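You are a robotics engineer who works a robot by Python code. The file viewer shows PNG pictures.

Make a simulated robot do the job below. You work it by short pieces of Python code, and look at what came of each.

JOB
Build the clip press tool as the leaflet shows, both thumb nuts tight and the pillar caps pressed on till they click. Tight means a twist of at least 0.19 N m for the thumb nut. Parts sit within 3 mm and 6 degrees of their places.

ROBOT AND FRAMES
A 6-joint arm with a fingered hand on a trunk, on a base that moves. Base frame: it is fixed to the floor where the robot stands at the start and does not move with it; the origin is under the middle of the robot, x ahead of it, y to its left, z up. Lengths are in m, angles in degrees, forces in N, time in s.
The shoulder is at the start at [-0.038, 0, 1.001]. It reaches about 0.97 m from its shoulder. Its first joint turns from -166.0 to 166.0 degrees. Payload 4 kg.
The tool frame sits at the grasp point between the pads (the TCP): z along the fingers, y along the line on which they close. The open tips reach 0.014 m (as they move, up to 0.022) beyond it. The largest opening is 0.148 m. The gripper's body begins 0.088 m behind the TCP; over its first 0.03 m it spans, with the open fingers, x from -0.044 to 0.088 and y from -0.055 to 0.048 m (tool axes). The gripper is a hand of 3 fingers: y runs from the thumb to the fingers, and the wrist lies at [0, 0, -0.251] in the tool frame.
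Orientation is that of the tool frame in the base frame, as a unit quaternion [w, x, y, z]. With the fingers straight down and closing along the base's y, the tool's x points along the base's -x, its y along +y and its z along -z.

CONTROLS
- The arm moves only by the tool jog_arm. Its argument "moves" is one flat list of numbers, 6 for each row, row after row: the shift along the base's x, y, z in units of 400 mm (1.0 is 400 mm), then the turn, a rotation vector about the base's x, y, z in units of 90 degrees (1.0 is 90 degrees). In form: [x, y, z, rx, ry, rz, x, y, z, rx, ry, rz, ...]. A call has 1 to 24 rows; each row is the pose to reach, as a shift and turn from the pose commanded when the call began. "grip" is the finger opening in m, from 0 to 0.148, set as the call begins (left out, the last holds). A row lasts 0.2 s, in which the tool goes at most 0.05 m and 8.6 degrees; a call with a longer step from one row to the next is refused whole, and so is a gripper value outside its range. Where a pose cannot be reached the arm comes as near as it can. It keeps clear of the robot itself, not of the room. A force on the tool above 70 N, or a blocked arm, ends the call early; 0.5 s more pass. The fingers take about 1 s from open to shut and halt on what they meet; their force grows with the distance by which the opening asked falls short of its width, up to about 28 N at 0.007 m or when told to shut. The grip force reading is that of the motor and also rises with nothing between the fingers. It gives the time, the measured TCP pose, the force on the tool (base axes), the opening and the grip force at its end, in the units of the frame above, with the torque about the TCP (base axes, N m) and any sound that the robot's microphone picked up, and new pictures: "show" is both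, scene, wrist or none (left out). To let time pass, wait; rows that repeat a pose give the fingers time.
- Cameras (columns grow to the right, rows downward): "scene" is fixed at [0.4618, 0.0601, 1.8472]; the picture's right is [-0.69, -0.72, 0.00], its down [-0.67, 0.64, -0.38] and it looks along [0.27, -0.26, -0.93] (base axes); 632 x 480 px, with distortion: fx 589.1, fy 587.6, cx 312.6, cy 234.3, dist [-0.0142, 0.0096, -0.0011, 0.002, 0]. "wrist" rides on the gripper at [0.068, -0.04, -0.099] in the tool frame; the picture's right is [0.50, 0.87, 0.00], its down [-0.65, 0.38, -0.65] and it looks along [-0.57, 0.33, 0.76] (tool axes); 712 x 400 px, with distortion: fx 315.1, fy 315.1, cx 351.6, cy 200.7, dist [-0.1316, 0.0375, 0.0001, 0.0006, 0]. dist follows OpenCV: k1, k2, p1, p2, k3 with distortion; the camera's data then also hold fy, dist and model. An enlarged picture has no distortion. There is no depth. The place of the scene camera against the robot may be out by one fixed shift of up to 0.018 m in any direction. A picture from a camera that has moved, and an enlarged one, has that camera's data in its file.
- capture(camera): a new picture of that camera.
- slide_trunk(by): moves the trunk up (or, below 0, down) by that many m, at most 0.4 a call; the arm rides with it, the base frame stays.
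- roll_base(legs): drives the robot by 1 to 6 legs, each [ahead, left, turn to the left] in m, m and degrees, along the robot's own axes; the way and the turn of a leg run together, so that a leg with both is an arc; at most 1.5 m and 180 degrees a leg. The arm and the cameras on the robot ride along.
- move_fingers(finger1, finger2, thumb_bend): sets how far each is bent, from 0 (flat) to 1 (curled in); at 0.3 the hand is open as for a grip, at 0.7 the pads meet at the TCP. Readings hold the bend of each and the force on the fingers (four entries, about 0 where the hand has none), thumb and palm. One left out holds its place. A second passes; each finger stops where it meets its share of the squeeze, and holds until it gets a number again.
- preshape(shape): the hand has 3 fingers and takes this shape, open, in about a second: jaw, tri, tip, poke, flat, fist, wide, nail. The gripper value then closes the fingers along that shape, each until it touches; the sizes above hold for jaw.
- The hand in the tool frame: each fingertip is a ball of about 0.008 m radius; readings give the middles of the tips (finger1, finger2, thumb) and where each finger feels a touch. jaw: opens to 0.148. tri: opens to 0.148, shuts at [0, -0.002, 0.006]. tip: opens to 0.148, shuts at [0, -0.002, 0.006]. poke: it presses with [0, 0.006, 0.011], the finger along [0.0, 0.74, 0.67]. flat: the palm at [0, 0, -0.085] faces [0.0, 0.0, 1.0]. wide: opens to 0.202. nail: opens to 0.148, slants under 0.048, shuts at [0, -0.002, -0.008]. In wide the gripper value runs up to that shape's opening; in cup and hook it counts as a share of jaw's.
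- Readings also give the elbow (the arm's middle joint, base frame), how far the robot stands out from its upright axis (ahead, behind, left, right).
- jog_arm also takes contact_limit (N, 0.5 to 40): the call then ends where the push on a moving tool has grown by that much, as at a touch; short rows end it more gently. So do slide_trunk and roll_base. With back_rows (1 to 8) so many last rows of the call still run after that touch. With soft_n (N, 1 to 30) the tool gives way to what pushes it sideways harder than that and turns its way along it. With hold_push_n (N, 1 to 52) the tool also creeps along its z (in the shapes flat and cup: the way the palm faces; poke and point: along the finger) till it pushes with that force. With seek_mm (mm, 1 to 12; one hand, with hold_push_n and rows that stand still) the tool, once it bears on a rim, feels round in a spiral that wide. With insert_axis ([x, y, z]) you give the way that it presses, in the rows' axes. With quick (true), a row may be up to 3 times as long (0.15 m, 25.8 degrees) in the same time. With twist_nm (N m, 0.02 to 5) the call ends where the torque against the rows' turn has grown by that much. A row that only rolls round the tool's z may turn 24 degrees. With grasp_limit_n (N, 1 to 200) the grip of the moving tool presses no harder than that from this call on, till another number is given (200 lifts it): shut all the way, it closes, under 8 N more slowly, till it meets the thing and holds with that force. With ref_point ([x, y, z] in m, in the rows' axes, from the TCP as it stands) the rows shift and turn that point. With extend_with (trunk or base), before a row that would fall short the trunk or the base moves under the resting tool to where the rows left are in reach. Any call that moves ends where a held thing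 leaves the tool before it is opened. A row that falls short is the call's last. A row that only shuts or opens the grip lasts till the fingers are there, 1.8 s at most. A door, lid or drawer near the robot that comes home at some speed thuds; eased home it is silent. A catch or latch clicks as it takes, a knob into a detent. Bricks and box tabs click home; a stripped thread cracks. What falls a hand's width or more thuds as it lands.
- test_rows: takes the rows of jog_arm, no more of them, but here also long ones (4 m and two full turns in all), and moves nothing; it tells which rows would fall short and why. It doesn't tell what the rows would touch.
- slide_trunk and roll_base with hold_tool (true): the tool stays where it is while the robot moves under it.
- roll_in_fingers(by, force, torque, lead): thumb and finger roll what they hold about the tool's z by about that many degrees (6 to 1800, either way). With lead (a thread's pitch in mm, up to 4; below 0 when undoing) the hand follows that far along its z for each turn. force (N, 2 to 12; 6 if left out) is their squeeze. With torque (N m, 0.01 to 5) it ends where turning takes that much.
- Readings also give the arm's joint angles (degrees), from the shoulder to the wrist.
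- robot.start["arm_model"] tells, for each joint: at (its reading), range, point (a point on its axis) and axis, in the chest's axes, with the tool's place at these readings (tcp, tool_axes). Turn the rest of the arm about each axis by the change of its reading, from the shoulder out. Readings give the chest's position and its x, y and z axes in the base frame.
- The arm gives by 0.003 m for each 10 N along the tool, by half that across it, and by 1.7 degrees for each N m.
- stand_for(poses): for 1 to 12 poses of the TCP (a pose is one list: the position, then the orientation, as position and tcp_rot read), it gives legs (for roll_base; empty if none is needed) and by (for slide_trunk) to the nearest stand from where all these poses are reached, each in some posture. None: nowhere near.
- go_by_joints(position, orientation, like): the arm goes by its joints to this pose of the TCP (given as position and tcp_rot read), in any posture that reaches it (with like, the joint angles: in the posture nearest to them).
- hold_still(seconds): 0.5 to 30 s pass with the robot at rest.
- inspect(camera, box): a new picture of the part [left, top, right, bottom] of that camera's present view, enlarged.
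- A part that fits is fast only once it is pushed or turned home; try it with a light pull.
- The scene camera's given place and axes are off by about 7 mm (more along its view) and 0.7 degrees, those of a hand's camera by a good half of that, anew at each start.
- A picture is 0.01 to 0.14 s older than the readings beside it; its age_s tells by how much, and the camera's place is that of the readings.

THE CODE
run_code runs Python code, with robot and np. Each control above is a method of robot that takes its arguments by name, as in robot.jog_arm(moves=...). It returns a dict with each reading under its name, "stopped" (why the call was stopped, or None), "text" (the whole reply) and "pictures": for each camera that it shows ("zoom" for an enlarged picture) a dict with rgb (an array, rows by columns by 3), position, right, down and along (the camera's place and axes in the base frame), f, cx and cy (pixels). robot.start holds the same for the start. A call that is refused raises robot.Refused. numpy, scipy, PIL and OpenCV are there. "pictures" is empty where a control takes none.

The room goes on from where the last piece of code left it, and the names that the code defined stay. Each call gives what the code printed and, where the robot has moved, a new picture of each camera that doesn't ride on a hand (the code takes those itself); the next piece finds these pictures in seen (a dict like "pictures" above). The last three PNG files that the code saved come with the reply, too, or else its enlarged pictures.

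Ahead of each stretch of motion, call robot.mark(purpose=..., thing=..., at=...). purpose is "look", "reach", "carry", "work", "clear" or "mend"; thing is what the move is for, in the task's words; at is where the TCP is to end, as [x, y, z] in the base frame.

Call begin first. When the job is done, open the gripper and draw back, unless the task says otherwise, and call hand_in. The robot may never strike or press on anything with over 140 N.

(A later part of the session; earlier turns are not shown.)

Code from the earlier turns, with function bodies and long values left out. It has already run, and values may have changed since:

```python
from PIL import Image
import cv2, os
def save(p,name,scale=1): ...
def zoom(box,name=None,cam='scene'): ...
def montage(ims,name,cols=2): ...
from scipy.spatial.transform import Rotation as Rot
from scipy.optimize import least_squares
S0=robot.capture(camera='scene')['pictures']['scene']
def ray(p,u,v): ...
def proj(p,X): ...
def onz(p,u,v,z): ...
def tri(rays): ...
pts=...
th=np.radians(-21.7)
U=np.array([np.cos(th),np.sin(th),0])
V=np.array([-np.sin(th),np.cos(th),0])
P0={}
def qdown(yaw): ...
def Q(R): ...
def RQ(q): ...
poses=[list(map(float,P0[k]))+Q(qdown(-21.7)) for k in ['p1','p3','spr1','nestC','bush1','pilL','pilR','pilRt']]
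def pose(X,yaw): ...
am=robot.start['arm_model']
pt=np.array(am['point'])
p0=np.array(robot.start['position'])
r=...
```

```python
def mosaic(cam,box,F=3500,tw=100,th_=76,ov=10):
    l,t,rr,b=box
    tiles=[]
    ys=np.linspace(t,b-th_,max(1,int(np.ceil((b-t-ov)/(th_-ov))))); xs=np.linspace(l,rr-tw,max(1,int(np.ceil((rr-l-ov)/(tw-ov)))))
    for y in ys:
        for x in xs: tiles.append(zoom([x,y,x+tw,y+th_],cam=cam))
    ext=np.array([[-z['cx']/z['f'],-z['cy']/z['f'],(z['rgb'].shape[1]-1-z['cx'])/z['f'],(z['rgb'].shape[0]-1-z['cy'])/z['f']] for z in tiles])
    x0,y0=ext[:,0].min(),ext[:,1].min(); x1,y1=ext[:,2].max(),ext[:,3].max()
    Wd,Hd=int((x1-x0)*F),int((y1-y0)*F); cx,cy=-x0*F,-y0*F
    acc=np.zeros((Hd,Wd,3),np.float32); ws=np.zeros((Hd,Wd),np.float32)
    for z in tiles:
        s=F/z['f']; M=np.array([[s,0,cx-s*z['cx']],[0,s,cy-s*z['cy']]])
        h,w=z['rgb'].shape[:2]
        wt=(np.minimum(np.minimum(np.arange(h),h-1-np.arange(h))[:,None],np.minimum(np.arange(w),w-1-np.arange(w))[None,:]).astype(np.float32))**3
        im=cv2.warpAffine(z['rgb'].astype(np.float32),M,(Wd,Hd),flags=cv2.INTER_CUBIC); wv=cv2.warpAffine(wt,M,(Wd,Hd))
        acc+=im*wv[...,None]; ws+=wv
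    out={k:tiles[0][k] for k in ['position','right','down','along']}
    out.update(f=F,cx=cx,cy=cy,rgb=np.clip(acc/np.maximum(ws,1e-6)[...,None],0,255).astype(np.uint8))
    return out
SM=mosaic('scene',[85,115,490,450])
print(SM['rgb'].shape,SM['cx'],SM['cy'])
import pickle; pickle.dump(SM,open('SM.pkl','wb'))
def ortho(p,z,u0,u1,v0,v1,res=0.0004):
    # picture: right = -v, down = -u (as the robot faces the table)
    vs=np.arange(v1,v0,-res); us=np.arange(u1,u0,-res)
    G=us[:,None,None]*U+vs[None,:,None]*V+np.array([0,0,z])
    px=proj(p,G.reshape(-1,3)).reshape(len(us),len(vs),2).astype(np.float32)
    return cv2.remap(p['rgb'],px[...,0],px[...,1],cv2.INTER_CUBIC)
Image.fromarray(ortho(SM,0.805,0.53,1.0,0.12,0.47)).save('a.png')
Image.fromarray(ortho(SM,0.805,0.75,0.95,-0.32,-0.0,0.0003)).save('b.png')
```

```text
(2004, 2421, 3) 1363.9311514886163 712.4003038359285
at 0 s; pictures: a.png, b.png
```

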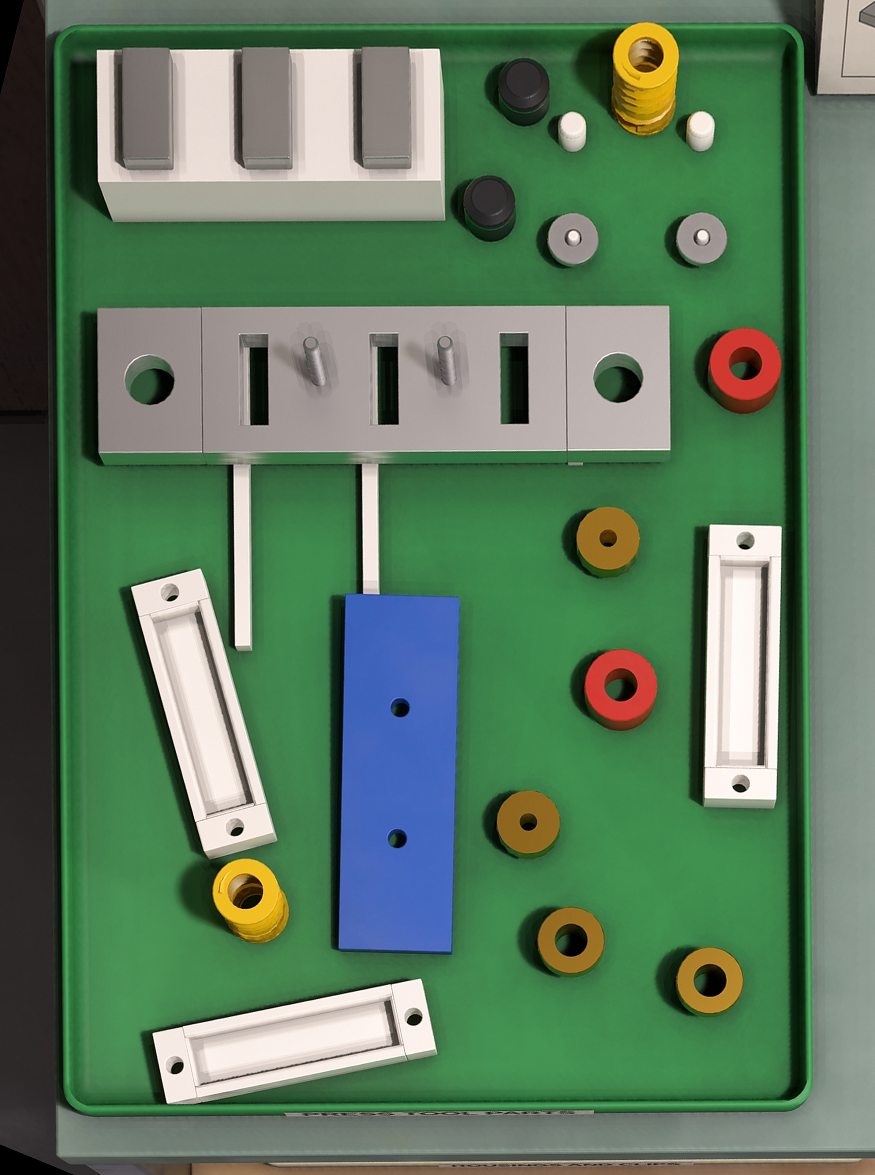

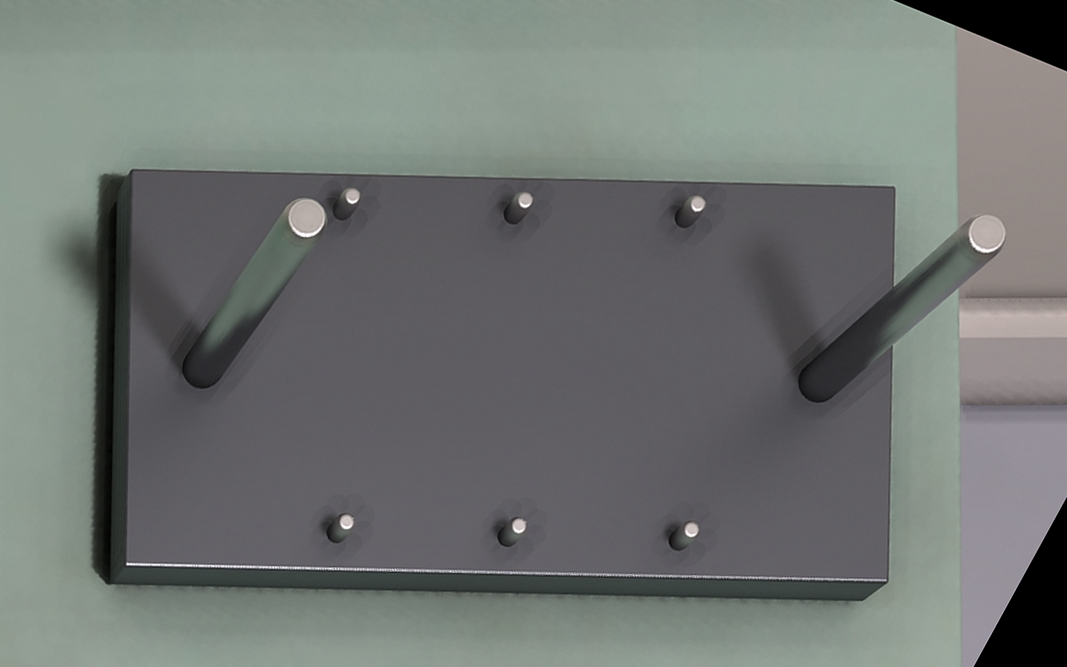

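```python
montage([ortho(SM,0.805,0.54,0.62,0.30,0.46,0.00016),ortho(SM,0.805,0.66,0.74,0.13,0.29,0.00016)],'a.png',1)
montage([ortho(SM,0.805,0.885,0.995,0.14,0.30,0.00016),ortho(SM,0.805,0.72,0.83,0.27,0.43,0.00016)],'b.png',1)
zz=zoom([230,120,350,230],'c.png','wrist')
```

```text
at 0 s; pictures: a.png, b.png, c.png
```

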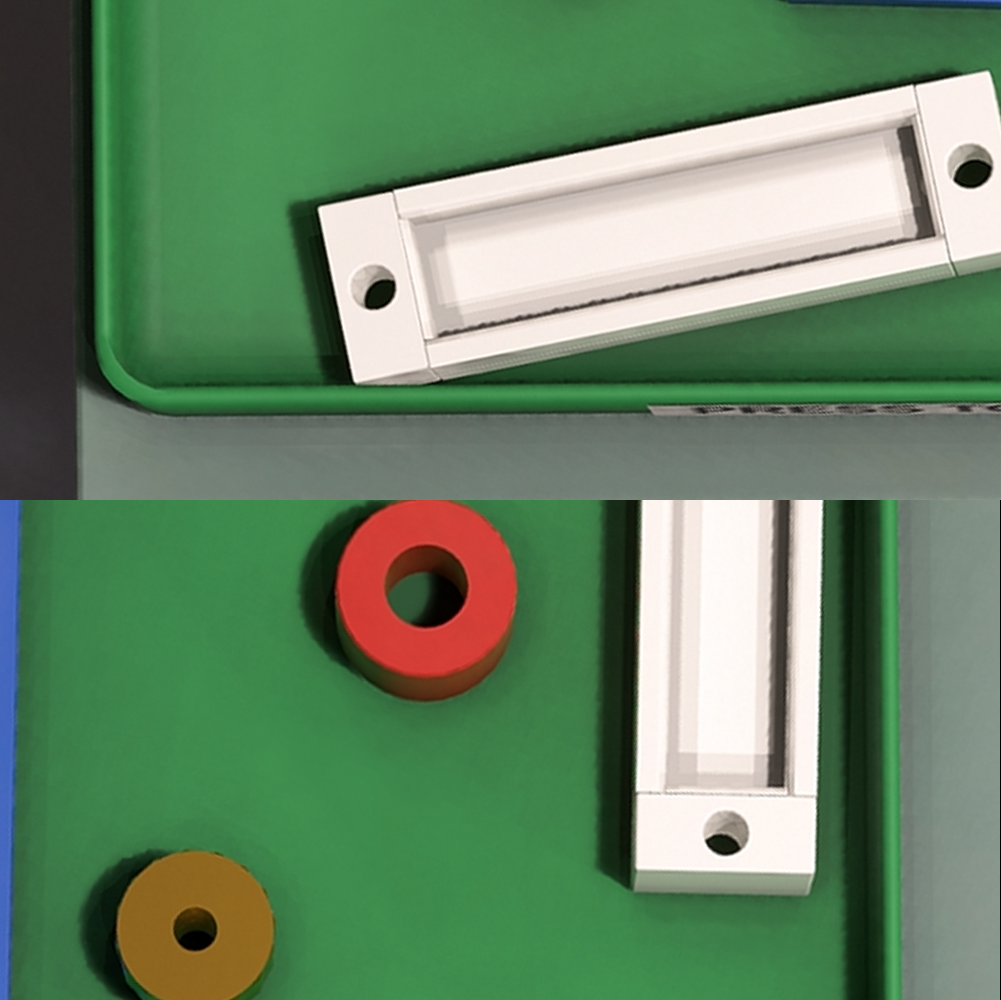

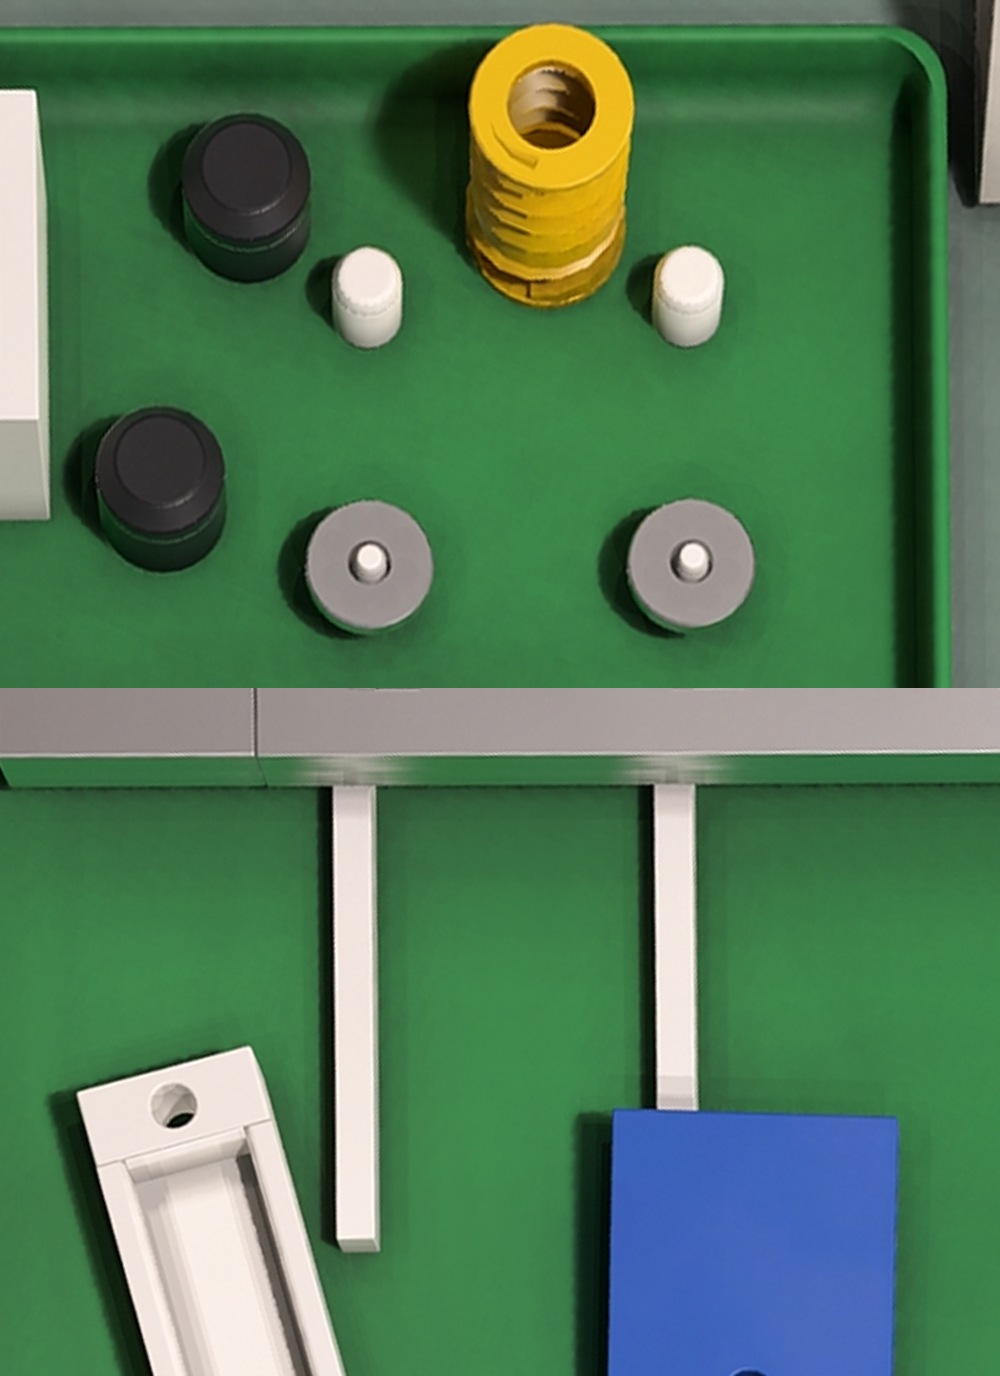

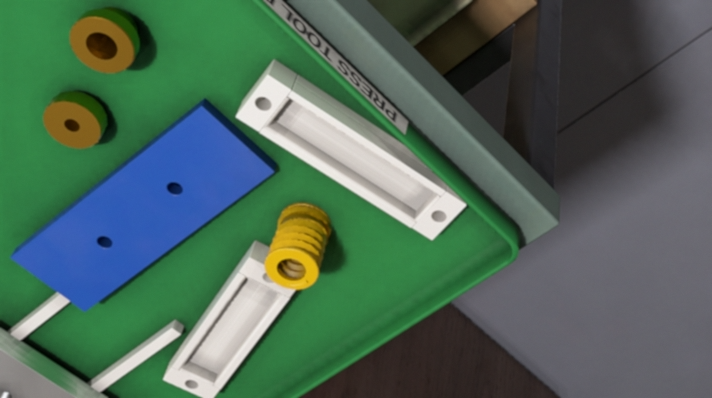

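```python
res=set()
for u in [0.88,0.91,0.93,0.95,0.97]:
    for v in [-0.1,0.0,0.1,0.2,0.3]:
        X=u*U+v*V+np.array([0,0,0.81])
        r=robot.stand_for(poses=[pose(X,-21.7)])
        L=r['legs']
        if L:
            x=y=h=0
            for a,b,c in L:
                hh=np.radians(h+c/2); x+=a*np.cos(hh)-b*np.sin(hh); y+=a*np.sin(hh)+b*np.cos(hh); h+=c
            B=np.array([x,y,0]); print(u,v,L,r['by'],'u,v',round(B@U,3),round(B@V,3),'dist',round(np.linalg.norm((X-B)[:2]),3))
        else: print(u,v,L)
```

```text
0.88 -0.1 [[0.45, -0.825, 0.0]] 0.0 u,v 0.723 -0.6 dist 0.524
0.88 0.0 [[0.225, -0.075, 0.0]] 0.1 u,v 0.237 0.014 dist 0.643
0.88 0.1 [[0.3, 0.075, 0.0]] 0.1 u,v 0.251 0.181 dist 0.634
0.88 0.2 [[0.3, 0.075, 0.0]] 0.1 u,v 0.251 0.181 dist 0.629
0.88 0.3 [[0.825, 0.45, 0.0]] 0.0 u,v 0.6 0.723 dist 0.507
0.91 -0.1 [[0.45, -0.825, 0.0]] 0.0 u,v 0.723 -0.6 dist 0.534
0.91 0.0 [[0.225, -0.075, 0.0], [0.0, 0.0, 60.0]] 0.0 u,v 0.237 0.014 dist 0.673
0.91 0.1 [[0.3, 0.075, 0.0], [0.0, 0.0, 15.0]] 0.1 u,v 0.251 0.181 dist 0.664
0.91 0.2 [[0.975, 0.375, 0.0]] 0.0 u,v 0.767 0.709 dist 0.529
0.91 0.3 [[0.825, 0.45, 0.0]] 0.0 u,v 0.6 0.723 dist 0.524
0.93 -0.1 [[0.45, -0.825, 0.0]] 0.0 u,v 0.723 -0.6 dist 0.541
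0.93 0.0 [[0.45, -0.825, 0.0]] 0.1 u,v 0.723 -0.6 dist 0.635
0.93 0.1 [[0.975, 0.375, 0.0]] 0.0 u,v 0.767 0.709 dist 0.63
0.93 0.2 [[0.975, 0.375, 0.0]] 0.0 u,v 0.767 0.709 dist 0.534
0.93 0.3 [[0.825, 0.45, 0.0]] 0.0 u,v 0.6 0.723 dist 0.537
0.95 -0.1 [[0.45, -0.825, 0.0]] 0.0 u,v 0.723 -0.6 dist 0.549
0.95 0.0 [[0.45, -0.825, 0.0]] 0.1 u,v 0.723 -0.6 dist 0.642
0.95 0.1 [[0.975, 0.375, 0.0]] 0.0 u,v 0.767 0.709 dist 0.636
0.95 0.2 [[0.975, 0.375, 0.0]] 0.0 u,v 0.767 0.709 dist 0.541
0.95 0.3 [[0.825, 0.45, 0.0]] 0.0 u,v 0.6 0.723 dist 0.549
0.97 -0.1 [[0.45, -0.825, 0.0]] 0.1 u,v 0.723 -0.6 dist 0.558
0.97 0.0 [[0.45, -0.825, 0.0]] 0.1 u,v 0.723 -0.6 dist 0.649
0.97 0.1 [[0.975, 0.375, 0.0]] 0.0 u,v 0.767 0.709 dist 0.642
0.97 0.2 [[0.975, 0.375, 0.0]] 0.0 u,v 0.767 0.709 dist 0.548
0.97 0.3 [[0.825, 0.45, 0.0]] 0.0 u,v 0.6 0.723 dist 0.562
at 0 s; pictures: scene
```

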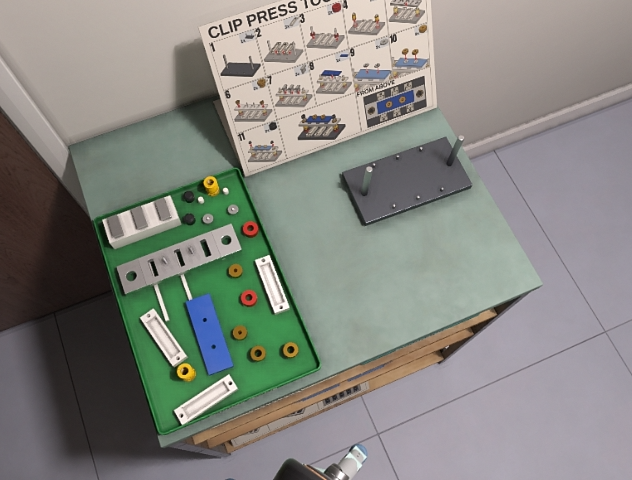

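```python
LOG=[]; WP={}
LAST=robot.start
def st(r,full=False):
    global LAST
    LAST=r; LOG.append({k:v for k,v in r.items() if k!='pictures'})
    if full: print(r['text']); return r
    p=np.array(r['position'])
    print('t',r['t'],'stop',r['stopped'],'| uvz',np.array([p@U,p@V,p[2]]),'F',r['contact_force'],'T',r['ft_torque'],'w',r['gripper_width'],'gf',r['grasp_force'],r.get('sound',''))
    return r
def T(u,v,z): return u*U+v*V+np.array([0,0,z])
def uvz(X): X=np.asarray(X); return np.stack([X@U,X@V,X[...,2]],-1)
def leg_to(u,v,head,cur):
    x,y,h=cur; B=T(u,v,0); d=Rot.from_euler('z',-h,degrees=True).apply(B-np.array([x,y,0]))[:2]
    a=np.radians(head-h)
    if abs(a)>1e-6:
        M=np.array([[np.sin(a)/a,-(1-np.cos(a))/a],[(1-np.cos(a))/a,np.sin(a)/a]]); d=np.linalg.solve(M,d)
    return [float(d[0]),float(d[1]),float(head-h)]
WP['w0']=(mosaic('wrist',[150,50,350,290],F=1260,tw=178,th_=100),robot.start)
L=leg_to(0.205,0.15,-21.7,[0,0,0]); print(L)
robot.mark(purpose='reach',thing='parts tray',at=[float(a) for a in T(0.63,0.234,1.153)])
r=st(robot.roll_base(legs=[L]),True)
w=robot.capture(camera='wrist')['pictures']['wrist']; save(w,'a.png',1.5); print({k:v for k,v in w.items() if k!='rgb'})
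zoom([250,330,480,480],'b.png')
```

```text
[0.2309488997343423, 0.10938219666724874, -21.7]
t: 2.2
position: [0.6747, -0.0142, 1.1537]
tcp_rot: [0.0, 0.185, 0.983, 0.0]
contact_force: [0.8, 0.3, -0.5]
ft_torque: [0.0, 0.02, 0.01]
gripper_width: 0.1476
grasp_force: 0.1
shape: jaw
bend: [0.3, 0.3, 0.3]
finger forces: [0.1, 0.0, 0.1, 0.1, 0.0, 0.0]
fingertips: [[0.0711, 0.0413, 0.0059], [-0.0704, 0.0413, 0.0065], [-0.0002, -0.0828, 0.0059]]
joint angles: [-12.5, 2.6, 0.0, 74.5, -2.4, 91.8, -77.9]
elbow: [0.3349, 0.0439, 1.355]
trunk travel left (down, up): [-0.15, 0.167]
robot x, y, heading: [0.248, 0.0619, -21.5]
stands out: [0.508, 0.315, 0.364, 0.26]
chest position: [0.1859, 0.0874, 1.0063]
chest axes: [[0.9128, -0.3581, -0.1964], [0.3652, 0.9309, -0.0001], [0.1829, -0.0717, 0.9805]]
{'position': array([ 0.5963, -0.0271,  1.2521]), 'right': array([-0.1492,  0.9888,  0.0003]), 'down': array([0.7489, 0.1127, 0.653 ]), 'along': array([ 0.6457,  0.0977, -0.7574]), 'f': 315.1, 'cx': 351.6, 'cy': 200.7, 'fy': 315.1, 'dist': array([-0.1316,  0.0375,  0.0001,  0.0006,  0.    ]), 'model': 'radial', 'age_s': 0.038}
at 2 s; pictures: scene, a.png, b.png
```

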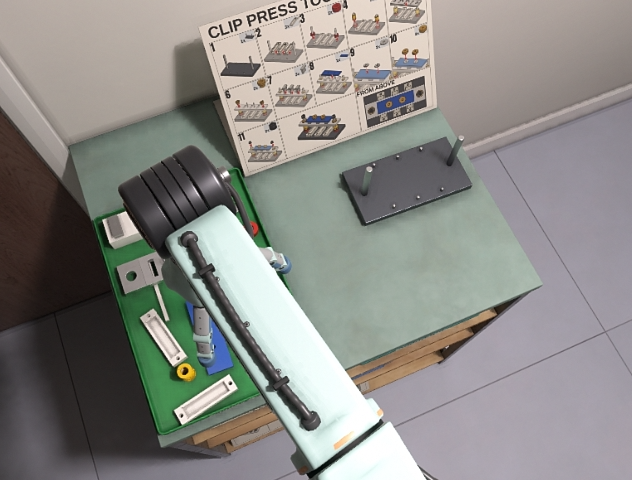

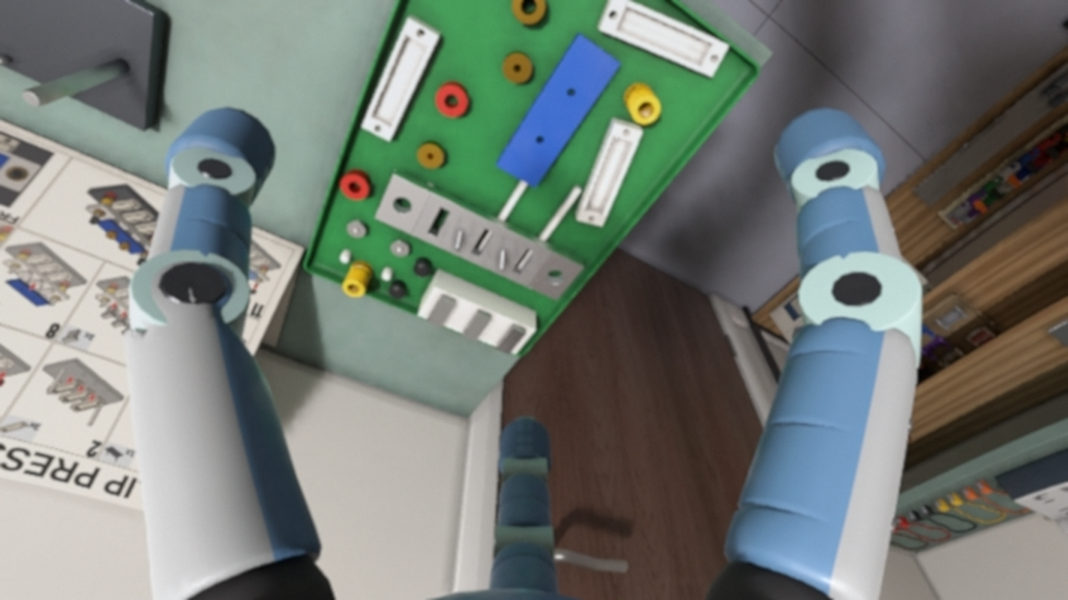

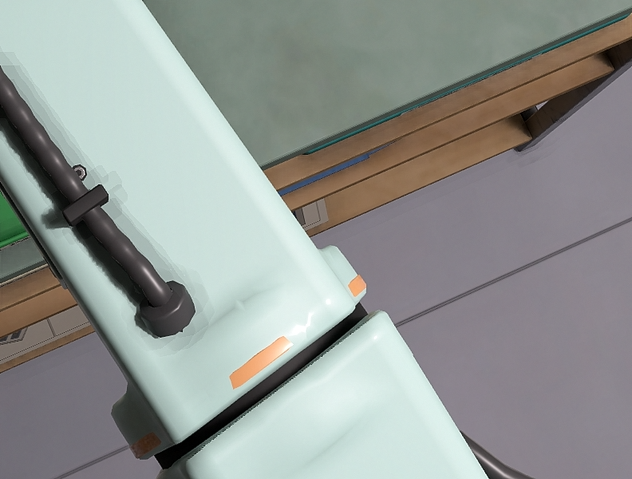

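```python
WP['w1']=(mosaic('wrist',[195,0,520,245],F=1260,tw=178,th_=100),LAST)
WP['w1b']=(mosaic('wrist',[0,0,178,100],F=1260,tw=178,th_=100),LAST)
save(WP['w1'][0],'a.png'); save(WP['w1b'][0],'c.png')
im=seen['scene']['rgb'].copy(); im=cv2.resize(im,None,fx=2,fy=2)
B=np.array([0.248,0.0619,0])
for z,c in [(0.05,(255,0,0)),(0.3,(0,0,255))]:
    for rad in [0.15,0.2,0.26,0.32]:
        a=np.linspace(0,2*np.pi,200); X=B+np.stack([rad*np.cos(a),rad*np.sin(a),z+0*a],1)
        cv2.polylines(im,[(2*proj(S0,X)).astype(np.int32)],False,c,1)
Image.fromarray(im[500:]).save('b.png')
```

```text
at 2 s; pictures: a.png, c.png, b.png
```

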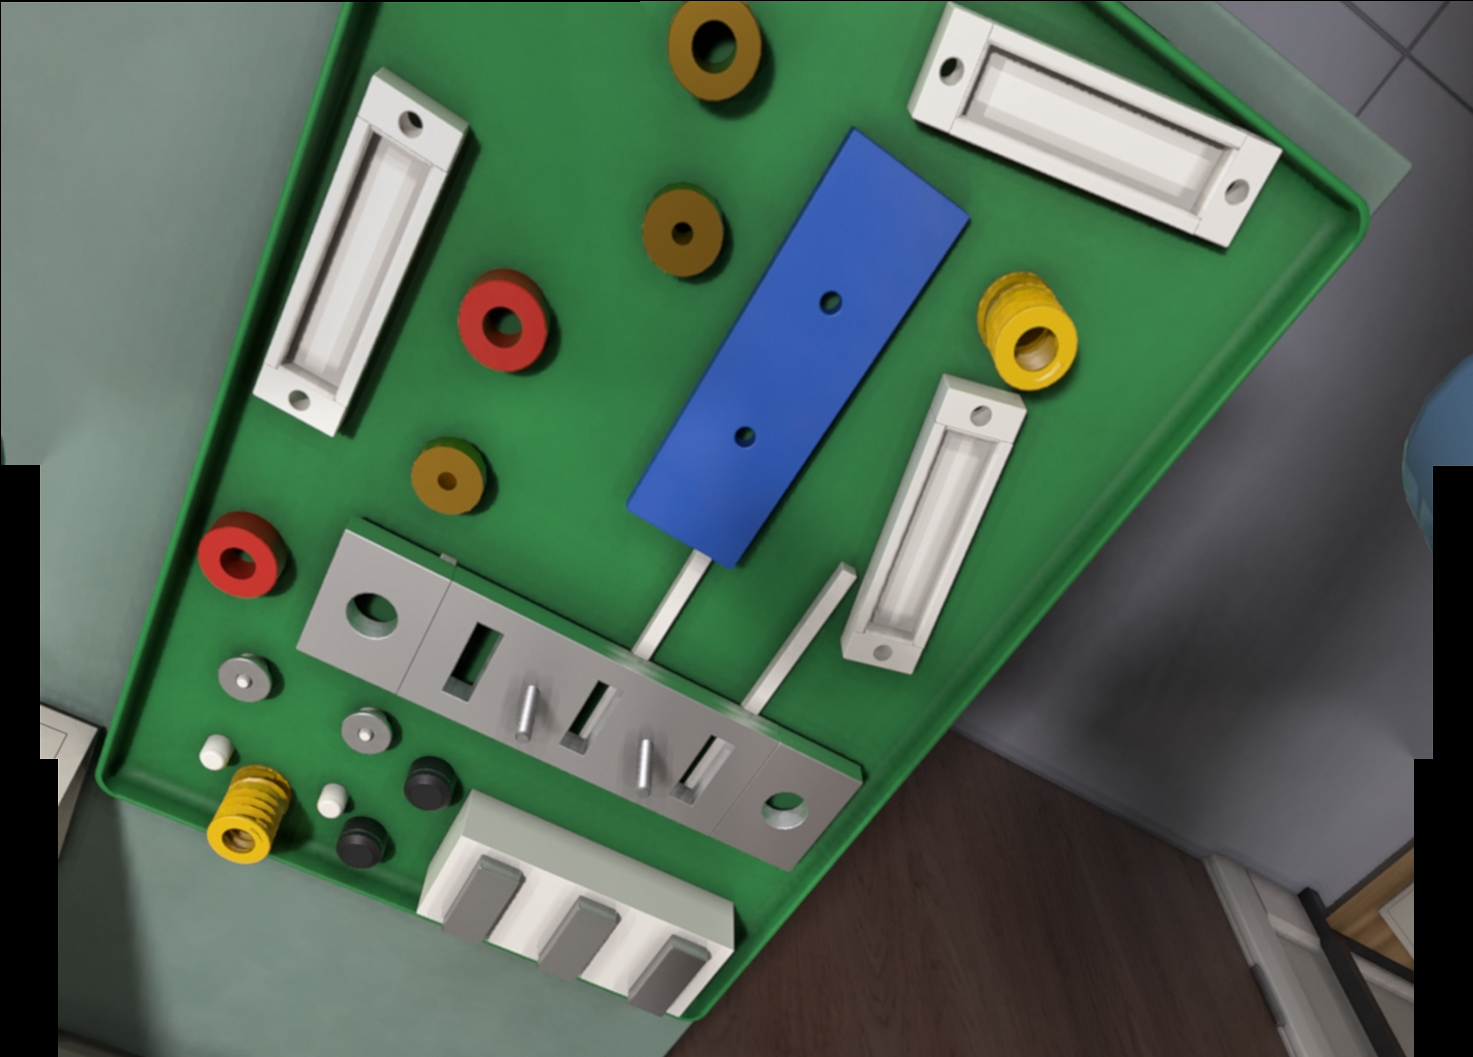

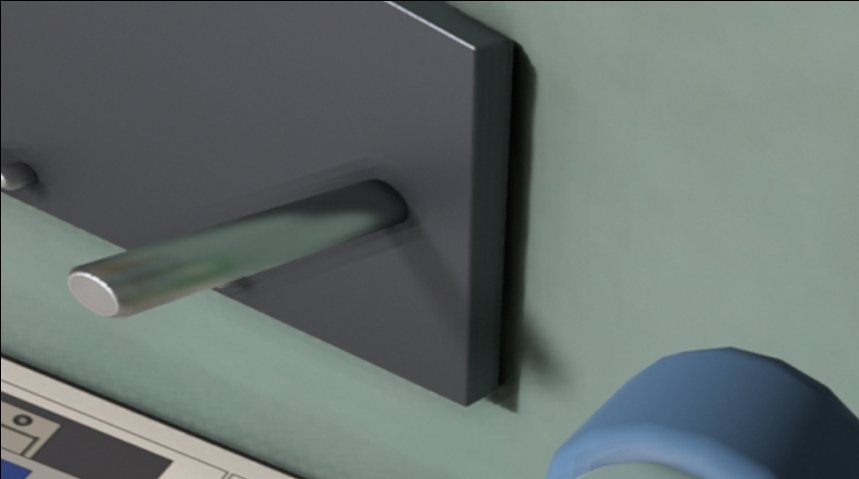

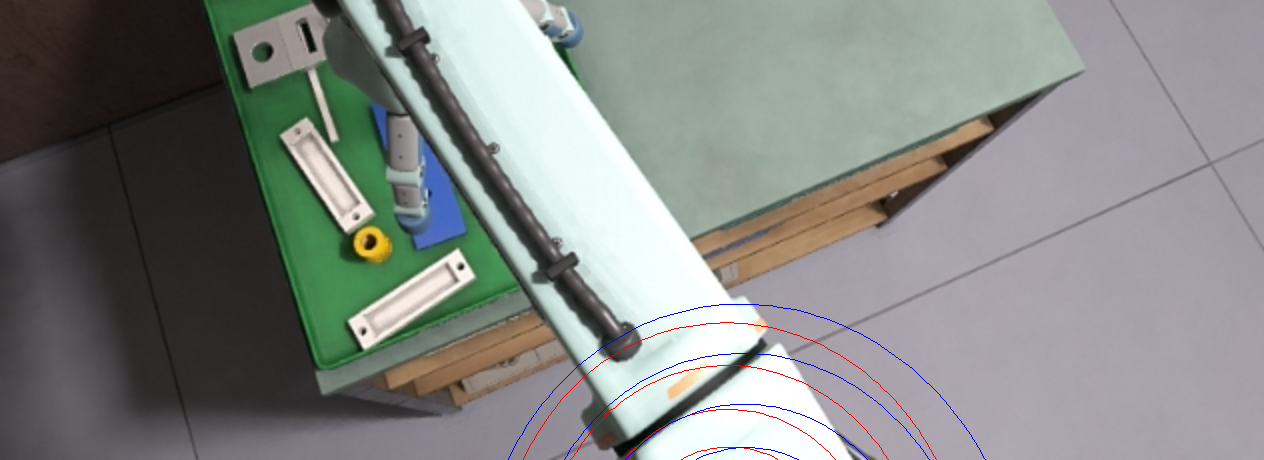

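```python
from scipy.ndimage import map_coordinates, gaussian_filter
def samp(img,xy):
    xy=np.asarray(xy,np.float32); sh=xy.shape[:-1]; xy=xy.reshape(-1,1,2)
    out=[]
    for i in range(0,len(xy),30000):
        out.append(cv2.remap(img,xy[i:i+30000,:,0],xy[i:i+30000,:,1],cv2.INTER_LINEAR,borderMode=cv2.BORDER_REPLICATE))
    return np.concatenate(out).reshape(*sh,-1)
def fimg(p,s=1.0):
    k='_f%.1f'%s
    if k not in p: p[k]=cv2.GaussianBlur(p['rgb'].astype(np.float32),(0,0),s)
    return p[k]
def edge_search(p,px,nrm,rng,s=1.0):
    ts=np.arange(-rng-1,rng+1.01,0.25)
    S=samp(fimg(p,s),px[:,None,:]+ts[None,:,None]*nrm[:,None,:])
    g=np.linalg.norm(S[:,8:]-S[:,:-8],axis=2); tt=ts[4:-4]
    k=(g*np.exp(-0.5*(tt/(rng*1.0))**2)).argmax(1)
    # climb to local max
    for _ in range(6):
        kk=np.clip(k,1,len(tt)-2); i=np.arange(len(k))
        k=np.where(g[i,kk+1]>g[i,kk],kk+1,np.where(g[i,kk-1]>g[i,kk],kk-1,kk))
    k=np.clip(k,1,len(tt)-2); i=np.arange(len(k))
    a,b,c=g[i,k-1],g[i,k],g[i,k+1]
    den=a-2*b+c; off=np.where(den<-1e-6,0.5*(a-c)/np.where(den<-1e-6,den,-1),0).clip(-1,1)
    return tt[k]+0.25*off,b
def circ(C,r,n=72,ax=None,arc=None):
    a=np.linspace(0,2*np.pi,n,endpoint=False) if arc is None else np.radians(np.linspace(arc[0],arc[1],n))
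    e1,e2=(U,V) if ax is None else ax
    return np.asarray(C)+r*(np.cos(a)[:,None]*e1+np.sin(a)[:,None]*e2), -np.sin(a)[:,None]*e1+np.cos(a)[:,None]*e2
def px_n(p,X,Tn):
    px=proj(p,X); t=proj(p,X+1e-4*Tn)-px; t/=np.linalg.norm(t,axis=1)[:,None]
    return px,np.stack([t[:,1],-t[:,0]],1)
def fit_circle(p,c_px,z,r,rngs=(5,3,2),fix_r=False,arc=None,thr=8):
    # returns the pixel of the circle's centre, radius at that height, rms, edge points
    C=onz(p,c_px[0],c_px[1],z)
    for rng in rngs:
        X,Tn=circ(C,r,arc=arc); px,n=px_n(p,X,Tn)
        t,g=edge_search(p,px,n,rng); E=px+t[:,None]*n; w=np.clip(g/np.percentile(g,60),0,1)*(g>thr)
        def f(q):
            X,_=circ(C+np.array([q[0],q[1],0])*1e-3,r+(0 if fix_r else q[2]*1e-3),arc=arc)
            return w*((proj(p,X)-E)*n).sum(1)
        s=least_squares(f,[0,0,0],loss='cauchy',f_scale=0.4)
        C=C+np.array([s.x[0],s.x[1],0])*1e-3
        if not fix_r: r=r+s.x[2]*1e-3
    return proj(p,C)[0],r,float(np.median(abs(s.fun[w>0]))) if (w>0).any() else 9,E,C
def o2X(x,y,z=0.805,u1=1.0,v1=0.47,res=0.0004): return T(u1-y*res,v1-x*res,z)
feat={ # ortho px, height, radius
'nA_f':((745,540),.805,.0035),'nA_n':((741,783),.805,.0035),'nB_f':((169,592),.805,.0035),'nB_n':((235,827),.805,.0035),'nC_l':((174,1065),.805,.0035),'nC_r':((414,1016),.805,.0035),
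'red1':((745,363),.805,.0064),'red2':((621,685),.805,.0064),'spr1':((646,54),.827,.0066),'spr2':((246,891),.827,.0066),'plL':((149,379),.809,.01),'plR':((617,377),.809,.01),
'bush1':((709,980),.81,.0064),'bush2':((570,940),.81,.0064),'bl_f':((400,707),.8,.0036),'bl_n':((397,838),.8,.0036),'nut1':((608,538),.808,.0123),'nut2':((528,821),.808,.0123),
'w1':((573,238),.8,.010),'w2':((701,238),.8,.010),'cap1':((523,78),.81,.007),'cap2':((489,195),.81,.007)}
featb={'pilL':((307,217),.905,.0046),'pilR':((987,233),.905,.0046),'pin1f':((351,196),.813,.002),'pin2f':((525,200),.813,.002),'pin3f':((698,204),.813,.002),'pin1n':((346,521),.813,.002),'pin2n':((519,525),.813,.002),'pin3n':((691,529),.813,.002)}
OBS={}; PT={}; RAD={}
def crops(p,items,name,hw=50,sc=2,cols=8):
    ims=[]
    for k,(c,E) in items.items():
        M=np.array([[sc,0,sc*(hw-c[0])],[0,sc,sc*(hw-c[1])]],float)
        im=cv2.warpAffine(p['rgb'],M,(2*hw*sc,2*hw*sc),flags=cv2.INTER_CUBIC)
        for e in E: cv2.circle(im,tuple(np.round(sc*(e-c+hw)).astype(int).tolist()),0,(255,0,255),-1)
        cv2.putText(im,k,(2,12),0,0.45,(0,255,255),1); ims.append(im)
    montage(ims,name,cols)
items={}
for k,(xy,z,r) in {**feat,**featb}.items():
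    X=o2X(*xy) if k in feat else o2X(*xy,u1=0.95,v1=0.0,res=0.0003)
    c,rr,rms,E,C=fit_circle(SM,proj(SM,X)[0],z,r,rngs=(4,3,2))
    OBS[('S',k)]=c; PT[k]=C; RAD[k]=rr; items[k]=(c,E); print(k,uvz(C),round(rr*2000,2),round(rms,2))
crops(SM,items,'a.png',hw=48,cols=8)
save(WP['w0'][0],'b.png')
```

```text
nA_f [0.7839 0.172  0.805 ] 7.15 0.1
nA_n [0.6868 0.1739 0.805 ] 7.19 0.09
nB_f [0.7632 0.4022 0.805 ] 7.24 0.18
nB_n [0.6694 0.3762 0.805 ] 7.24 0.12
nC_l [0.5741 0.4003 0.805 ] 7.21 0.08
nC_r [0.5935 0.3048 0.805 ] 7.13 0.1
red1 [0.8548 0.1721 0.805 ] 13.24 0.1
red2 [0.7263 0.2219 0.805 ] 13.28 0.09
spr1 [0.9663 0.2122 0.827 ] 13.95 0.1
spr2 [0.6387 0.369  0.827 ] 13.9 0.11
plL [0.8464 0.4096 0.809 ] 19.55 0.17
plR [0.8473 0.2229 0.809 ] 19.58 0.14
bush1 [0.6071 0.1864 0.81  ] 13.06 0.09
bush2 [0.6231 0.2417 0.81  ] 13.08 0.07
bl_f [0.7186 0.3105 0.8   ] 7.56 0.13
bl_n [0.666  0.3117 0.8   ] 7.56 0.09
nut1 [0.7839 0.2269 0.808 ] 25.08 0.13
nut2 [0.6706 0.2588 0.808 ] 25.05 0.14
w1 [0.9072 0.241  0.8   ] 20.37 0.26
w2 [0.9074 0.1893 0.8   ] 20.31 0.22
cap1 [0.9656 0.2606 0.81  ] 13.62 0.1
cap2 [0.9189 0.2742 0.81  ] 13.54 0.07
pilL [ 0.8389 -0.0614  0.905 ] 10.14 0.18
pilR [ 0.8346 -0.2458  0.905 ] 10.01 0.13
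pin1f [ 0.8875 -0.1031  0.813 ] 4.2 0.18
pin2f [ 0.8863 -0.1545  0.813 ] 4.16 0.16
pin3f [ 0.8852 -0.2058  0.813 ] 4.2 0.16
pin1n [ 0.7905 -0.1013  0.813 ] 4.01 0.14
pin2n [ 0.7893 -0.1526  0.813 ] 4.01 0.12
pin3n [ 0.7882 -0.204   0.813 ] 4.01 0.13
at 2 s; pictures: a.png, b.png
```

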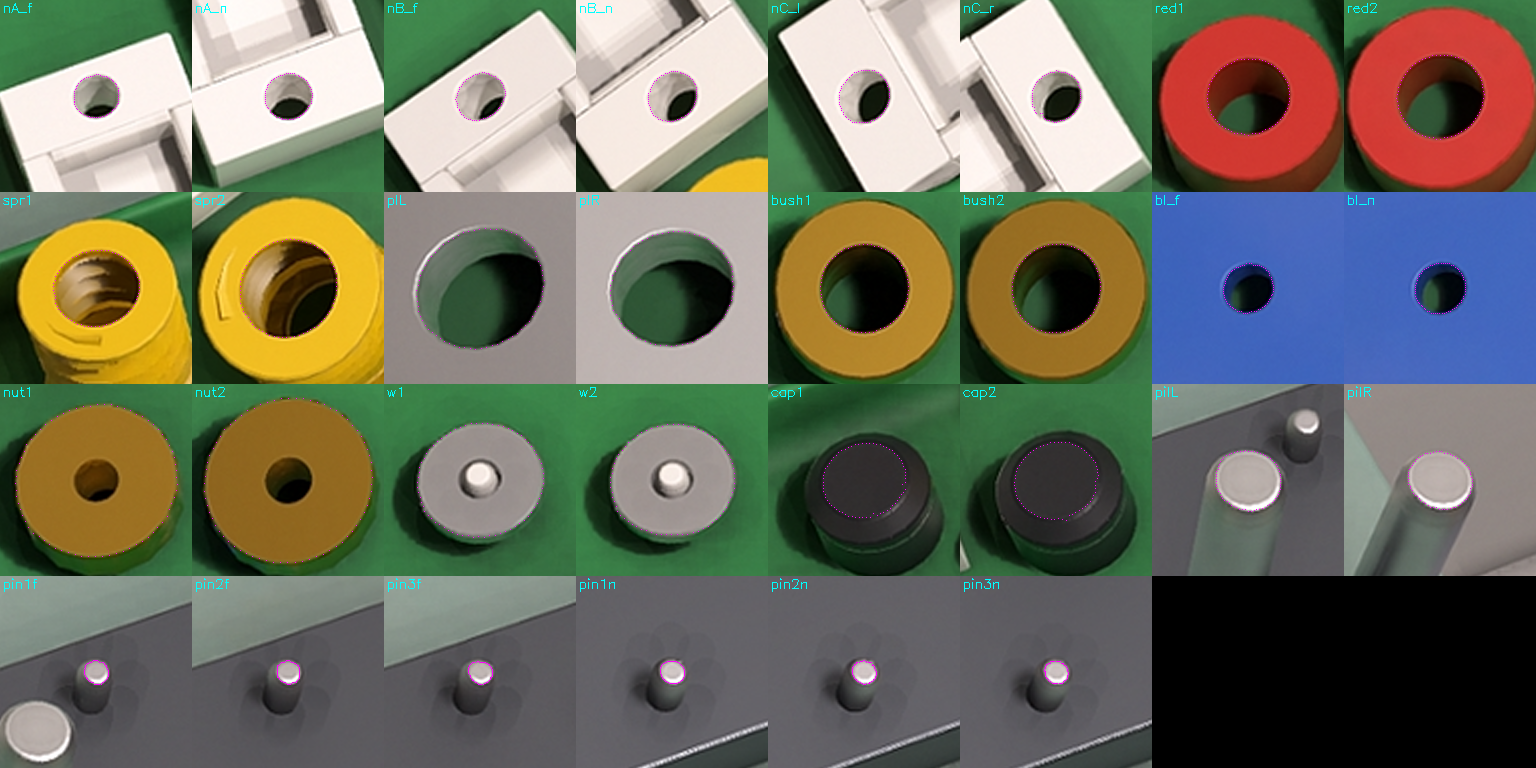

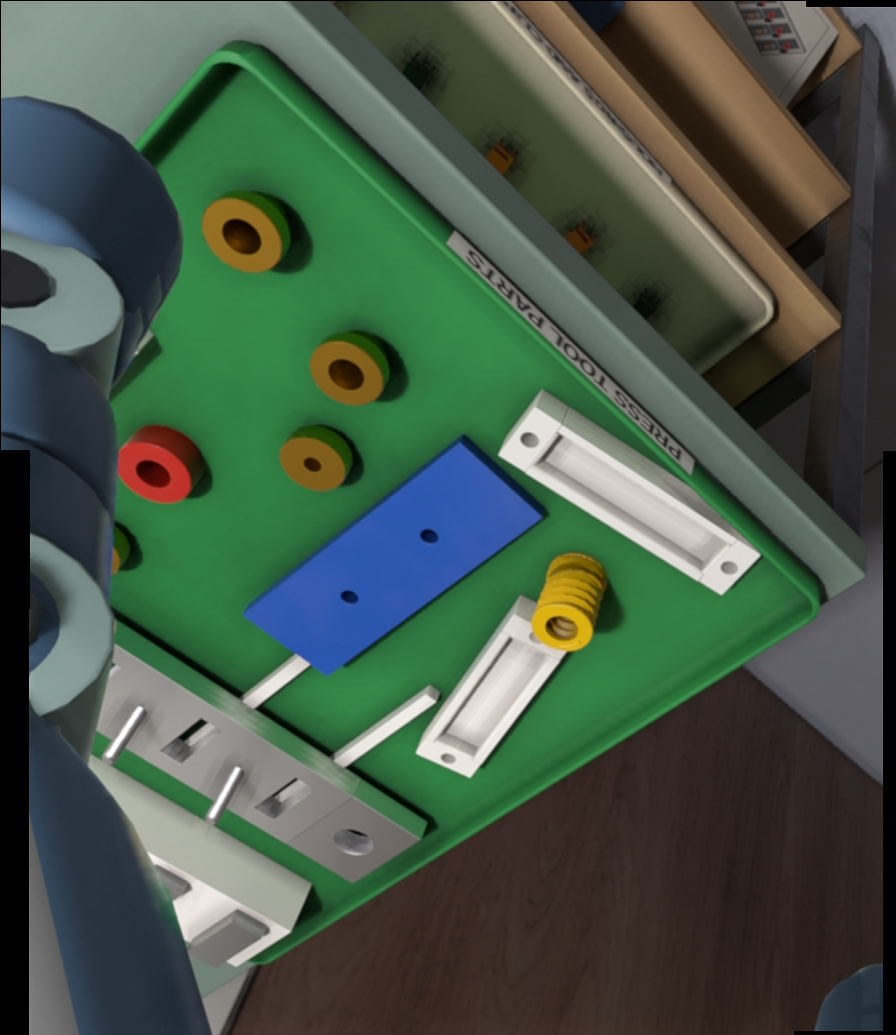

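```python
clicks={'w0':dict(bush1=(241,236),bush2=(346,374),nut2=(312,464),red2=(153,473),bl_n=(429,536),bl_f=(349,597),nC_r=(529,439),nC_l=(729,567),spr2=(563,627),nB_f=(448,758),plL=(353,842)),
'w1':dict(bush2=(714,46),nut2=(682,233),red2=(502,324),nut1=(447,481),red1=(238,562),nA_n=(411,123),nA_f=(299,399),bl_n=(831,302),bl_f=(745,436),nC_r=(951,70),nC_l=(1237,191),spr2=(1035,347),nB_n=(980,415),nB_f=(882,652),plL=(785,810),plR=(372,615),w2=(244,680),w1=(366,733),spr1=(239,839),cap1=(361,851),cap2=(428,792)),
'w1b':dict(pilL=(94,293))}
items_all=[]
for vw,cl in clicks.items():
    p=WP[vw][0]; items={}
    for k,c0 in cl.items():
        c,rr,rms,E,C=fit_circle(p,c0,PT[k][2],RAD[k],rngs=(3,2,2),thr=4)
        OBS[(vw,k)]=c; items[k]=(c,E); print(vw,k,c,round(rr*2000,2),round(RAD[k]*2000,2),round(rms,2))
    crops(p,items,vw+'.png',hw=48,cols=8)
VIEWS={'S':SM,**{k:v[0] for k,v in WP.items()}}
GRP={'w0':'w0','w1':'w1','w1b':'w1'}
def camR(p): return np.stack([p['right'],p['down'],p['along']],1)
def orthon(M):
    u,s,vt=np.linalg.svd(M); return u@vt
def corr(p,he,dn=np.zeros(6)):
    # he: shift (mm) and turn (deg) in the camera's own axes; dn: shift and turn in base axes
    R=orthon(camR(p)); R2=Rot.from_rotvec(np.radians(dn[3:])).as_matrix()@R@Rot.from_rotvec(np.radians(he[3:6])).as_matrix()
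    q=dict(p); q['position']=p['position']+R@he[:3]*1e-3+dn[:3]*1e-3
    q['right'],q['down'],q['along']=R2.T
    return q
HE=np.zeros(6); SE=np.zeros(6); DN={}
EXTRA=[]
def BA(verbose=True,sp=1.0,sr=0.1):
    global HE,SE
    names=[k for k in PT if sum((v,k) in OBS for v in VIEWS)>=2]; gs=sorted(set(GRP.values()))
    byv={v:[k for k in names if (v,k) in OBS] for v in VIEWS}
    ix={k:i for i,k in enumerate(names)}
    def unpack(x): return x[:6],x[6:12],x[12:12+6*len(gs)].reshape(-1,6),x[12+6*len(gs):].reshape(-1,3)*1e-3
    def f(x,rep=False):
        he,se,dn,P=unpack(x); out=[]
        for v,ks in byv.items():
            if not ks: continue
            q=corr(VIEWS[v],se) if v=='S' else corr(VIEWS[v],he,dn[gs.index(GRP[v])])
            X=P[[ix[k] for k in ks]]
            e=(proj(q,X)-np.array([OBS[(v,k)] for k in ks]))*((X-q['position'])@q['along'])[:,None]/q['f']*1000
            if rep: print(v,'rms mm',round(float(np.sqrt((e**2).mean())),3),{k:round(float(np.linalg.norm(a)),2) for k,a in zip(ks,e) if np.linalg.norm(a)>0.2})
            e=e.ravel()/0.07; out.append(np.sign(e)*np.sqrt(2*2*(np.sqrt(1+e*e/2)-1)))
        out+= [he/np.array([3,3,3,.4,.4,.4]),se/np.array([12,12,15,.7,.7,.7]),(dn/np.array([sp]*3+[sr]*3)).ravel()]
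        D={k:P[i] for k,i in ix.items()}
        for g in EXTRA: out.append(np.atleast_1d(g(D)))
        return np.concatenate(out)
    x0=np.concatenate([HE,SE,np.array([DN.get(g,np.zeros(6)) for g in gs]).ravel(),np.array([PT[k] for k in names]).ravel()*1e3])
    s=least_squares(f,x0,x_scale=1.0,max_nfev=60)
    he,se,dn,P=unpack(s.x); HE,SE=he,se
    for g,d in zip(gs,dn): DN[g]=d
    for k,X in zip(names,P): PT[k]=X
    sd=np.sqrt(np.diag(np.linalg.pinv(s.jac.T@s.jac)))
    if verbose:
        f(s.x,True); print('HE',HE,'+-',sd[:6]); print('SE',SE,'+-',sd[6:12])
        for g in gs: print(g,DN[g])
    return names
# nests' holes are level
EXTRA.append(lambda D:np.array([D['nA_f'][2]-D['nA_n'][2],D['nB_f'][2]-D['nB_n'][2],D['nA_n'][2]-D['nB_n'][2],D['red1'][2]-D['red2'][2],D['nut1'][2]-D['nut2'][2],D['plL'][2]-D['plR'][2],D['spr1'][2]-D['spr2'][2]])/0.0002)
for k in BA(): print(k,uvz(PT[k]))
```

```text
w0 bush1 [241.2719 236.5215] 13.15 13.06 0.09
w0 bush2 [345.6846 374.3094] 13.15 13.08 0.08
w0 nut2 [312.0564 464.1107] 25.91 25.05 0.12
w0 red2 [152.8582 473.5832] 13.26 13.28 0.06
w0 bl_n [428.8083 535.8138] 7.39 7.56 0.13
w0 bl_f [349.2415 596.6693] 7.41 7.56 0.11
w0 nC_r [529.2453 439.6141] 7.24 7.13 0.07
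w0 nC_l [728.7298 567.4802] 7.3 7.21 0.07
w0 spr2 [561.2875 628.2199] 13.98 13.9 0.15
w0 nB_f [447.8694 758.0399] 7.04 7.24 0.1
w0 plL [352.8633 842.1098] 20.98 19.55 0.25
w1 bush2 [713.7144  46.7916] 13.27 13.08 0.09
w1 nut2 [682.2576 233.2953] 26.03 25.05 0.17
w1 red2 [501.8834 327.0703] 13.42 13.28 0.1
w1 nut1 [446.7997 480.784 ] 26.0 25.08 0.15
w1 red1 [237.3989 563.3423] 13.33 13.24 0.11
w1 nA_n [409.9851 124.2029] 7.25 7.19 0.14
w1 nA_f [298.8242 400.099 ] 7.24 7.15 0.12
w1 bl_n [830.3985 302.6055] 7.5 7.56 0.11
w1 bl_f [744.6163 436.6546] 7.59 7.56 0.13
w1 nC_r [951.543  71.273] 7.26 7.13 0.14
w1 nC_l [1236.6029  191.9106] 7.44 7.21 0.17
w1 spr2 [1035.803   349.2173] 14.32 13.9 0.07
w1 nB_n [980.5723 415.6002] 7.51 7.24 0.1
w1 nB_f [882.238 652.515] 7.48 7.24 0.13
w1 plL [784.695  810.7923] 20.93 19.55 0.09
w1 plR [371.5274 615.1008] 19.88 19.58 0.18
w1 w2 [243.8546 679.8869] 21.29 20.31 0.18
w1 w1 [365.5847 733.0794] 21.41 20.37 0.2
w1 spr1 [238.2041 840.659 ] 14.09 13.95 0.1
w1 cap1 [359.6126 851.331 ] 19.51 13.62 0.25
w1 cap2 [425.2324 797.1737] 14.74 13.54 0.2
w1b pilL [ 93.0263 293.2951] 10.43 10.14 0.32
S rms mm 0.039 {}
w0 rms mm 0.014 {}
w1 rms mm 0.105 {'cap1': 0.64}
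w1b rms mm 0.004 {}
HE [ 0.1987 -0.2707 -0.2862  0.016  -0.3176 -0.253 ] +- [2.7917 2.7717 2.8701 0.1485 0.2013 0.2226]
SE [6.0503 0.6447 0.5246 0.1352 0.8459 0.0821] +- [3.5876 3.4541 5.1471 0.1522 0.1943 0.2605]
w0 [ 0.0734 -0.2087  0.2934 -0.0317  0.0388  0.0032]
w1 [-0.0392  0.2364 -0.2888 -0.0099 -0.0505 -0.0042]
nA_f [0.7684 0.1522 0.8306]
nA_n [0.6738 0.1546 0.8306]
nB_f [0.7488 0.3762 0.8305]
nB_n [0.6575 0.3516 0.8305]
nC_l [0.5651 0.3757 0.8306]
nC_r [0.5835 0.2828 0.8309]
red1 [0.8371 0.1518 0.8314]
red2 [0.7122 0.2012 0.8313]
spr1 [0.9453 0.1905 0.8531]
spr2 [0.6275 0.345  0.8531]
plL [0.8287 0.3825 0.8365]
plR [0.8293 0.2014 0.8364]
bush1 [0.596  0.1675 0.8366]
bush2 [0.6119 0.2212 0.8364]
bl_f [0.7038 0.2871 0.8304]
bl_n [0.6536 0.2888 0.8274]
nut1 [0.7693 0.2057 0.8311]
nut2 [0.659  0.2375 0.8311]
w1 [0.8877 0.2185 0.8272]
w2 [0.8877 0.1682 0.8276]
cap1 [0.9504 0.2376 0.8258]
cap2 [0.9007 0.2509 0.8338]
pilL [ 0.822  -0.0752  0.928 ]
at 2 s; pictures: w0.png, w1.png, w1b.png
```

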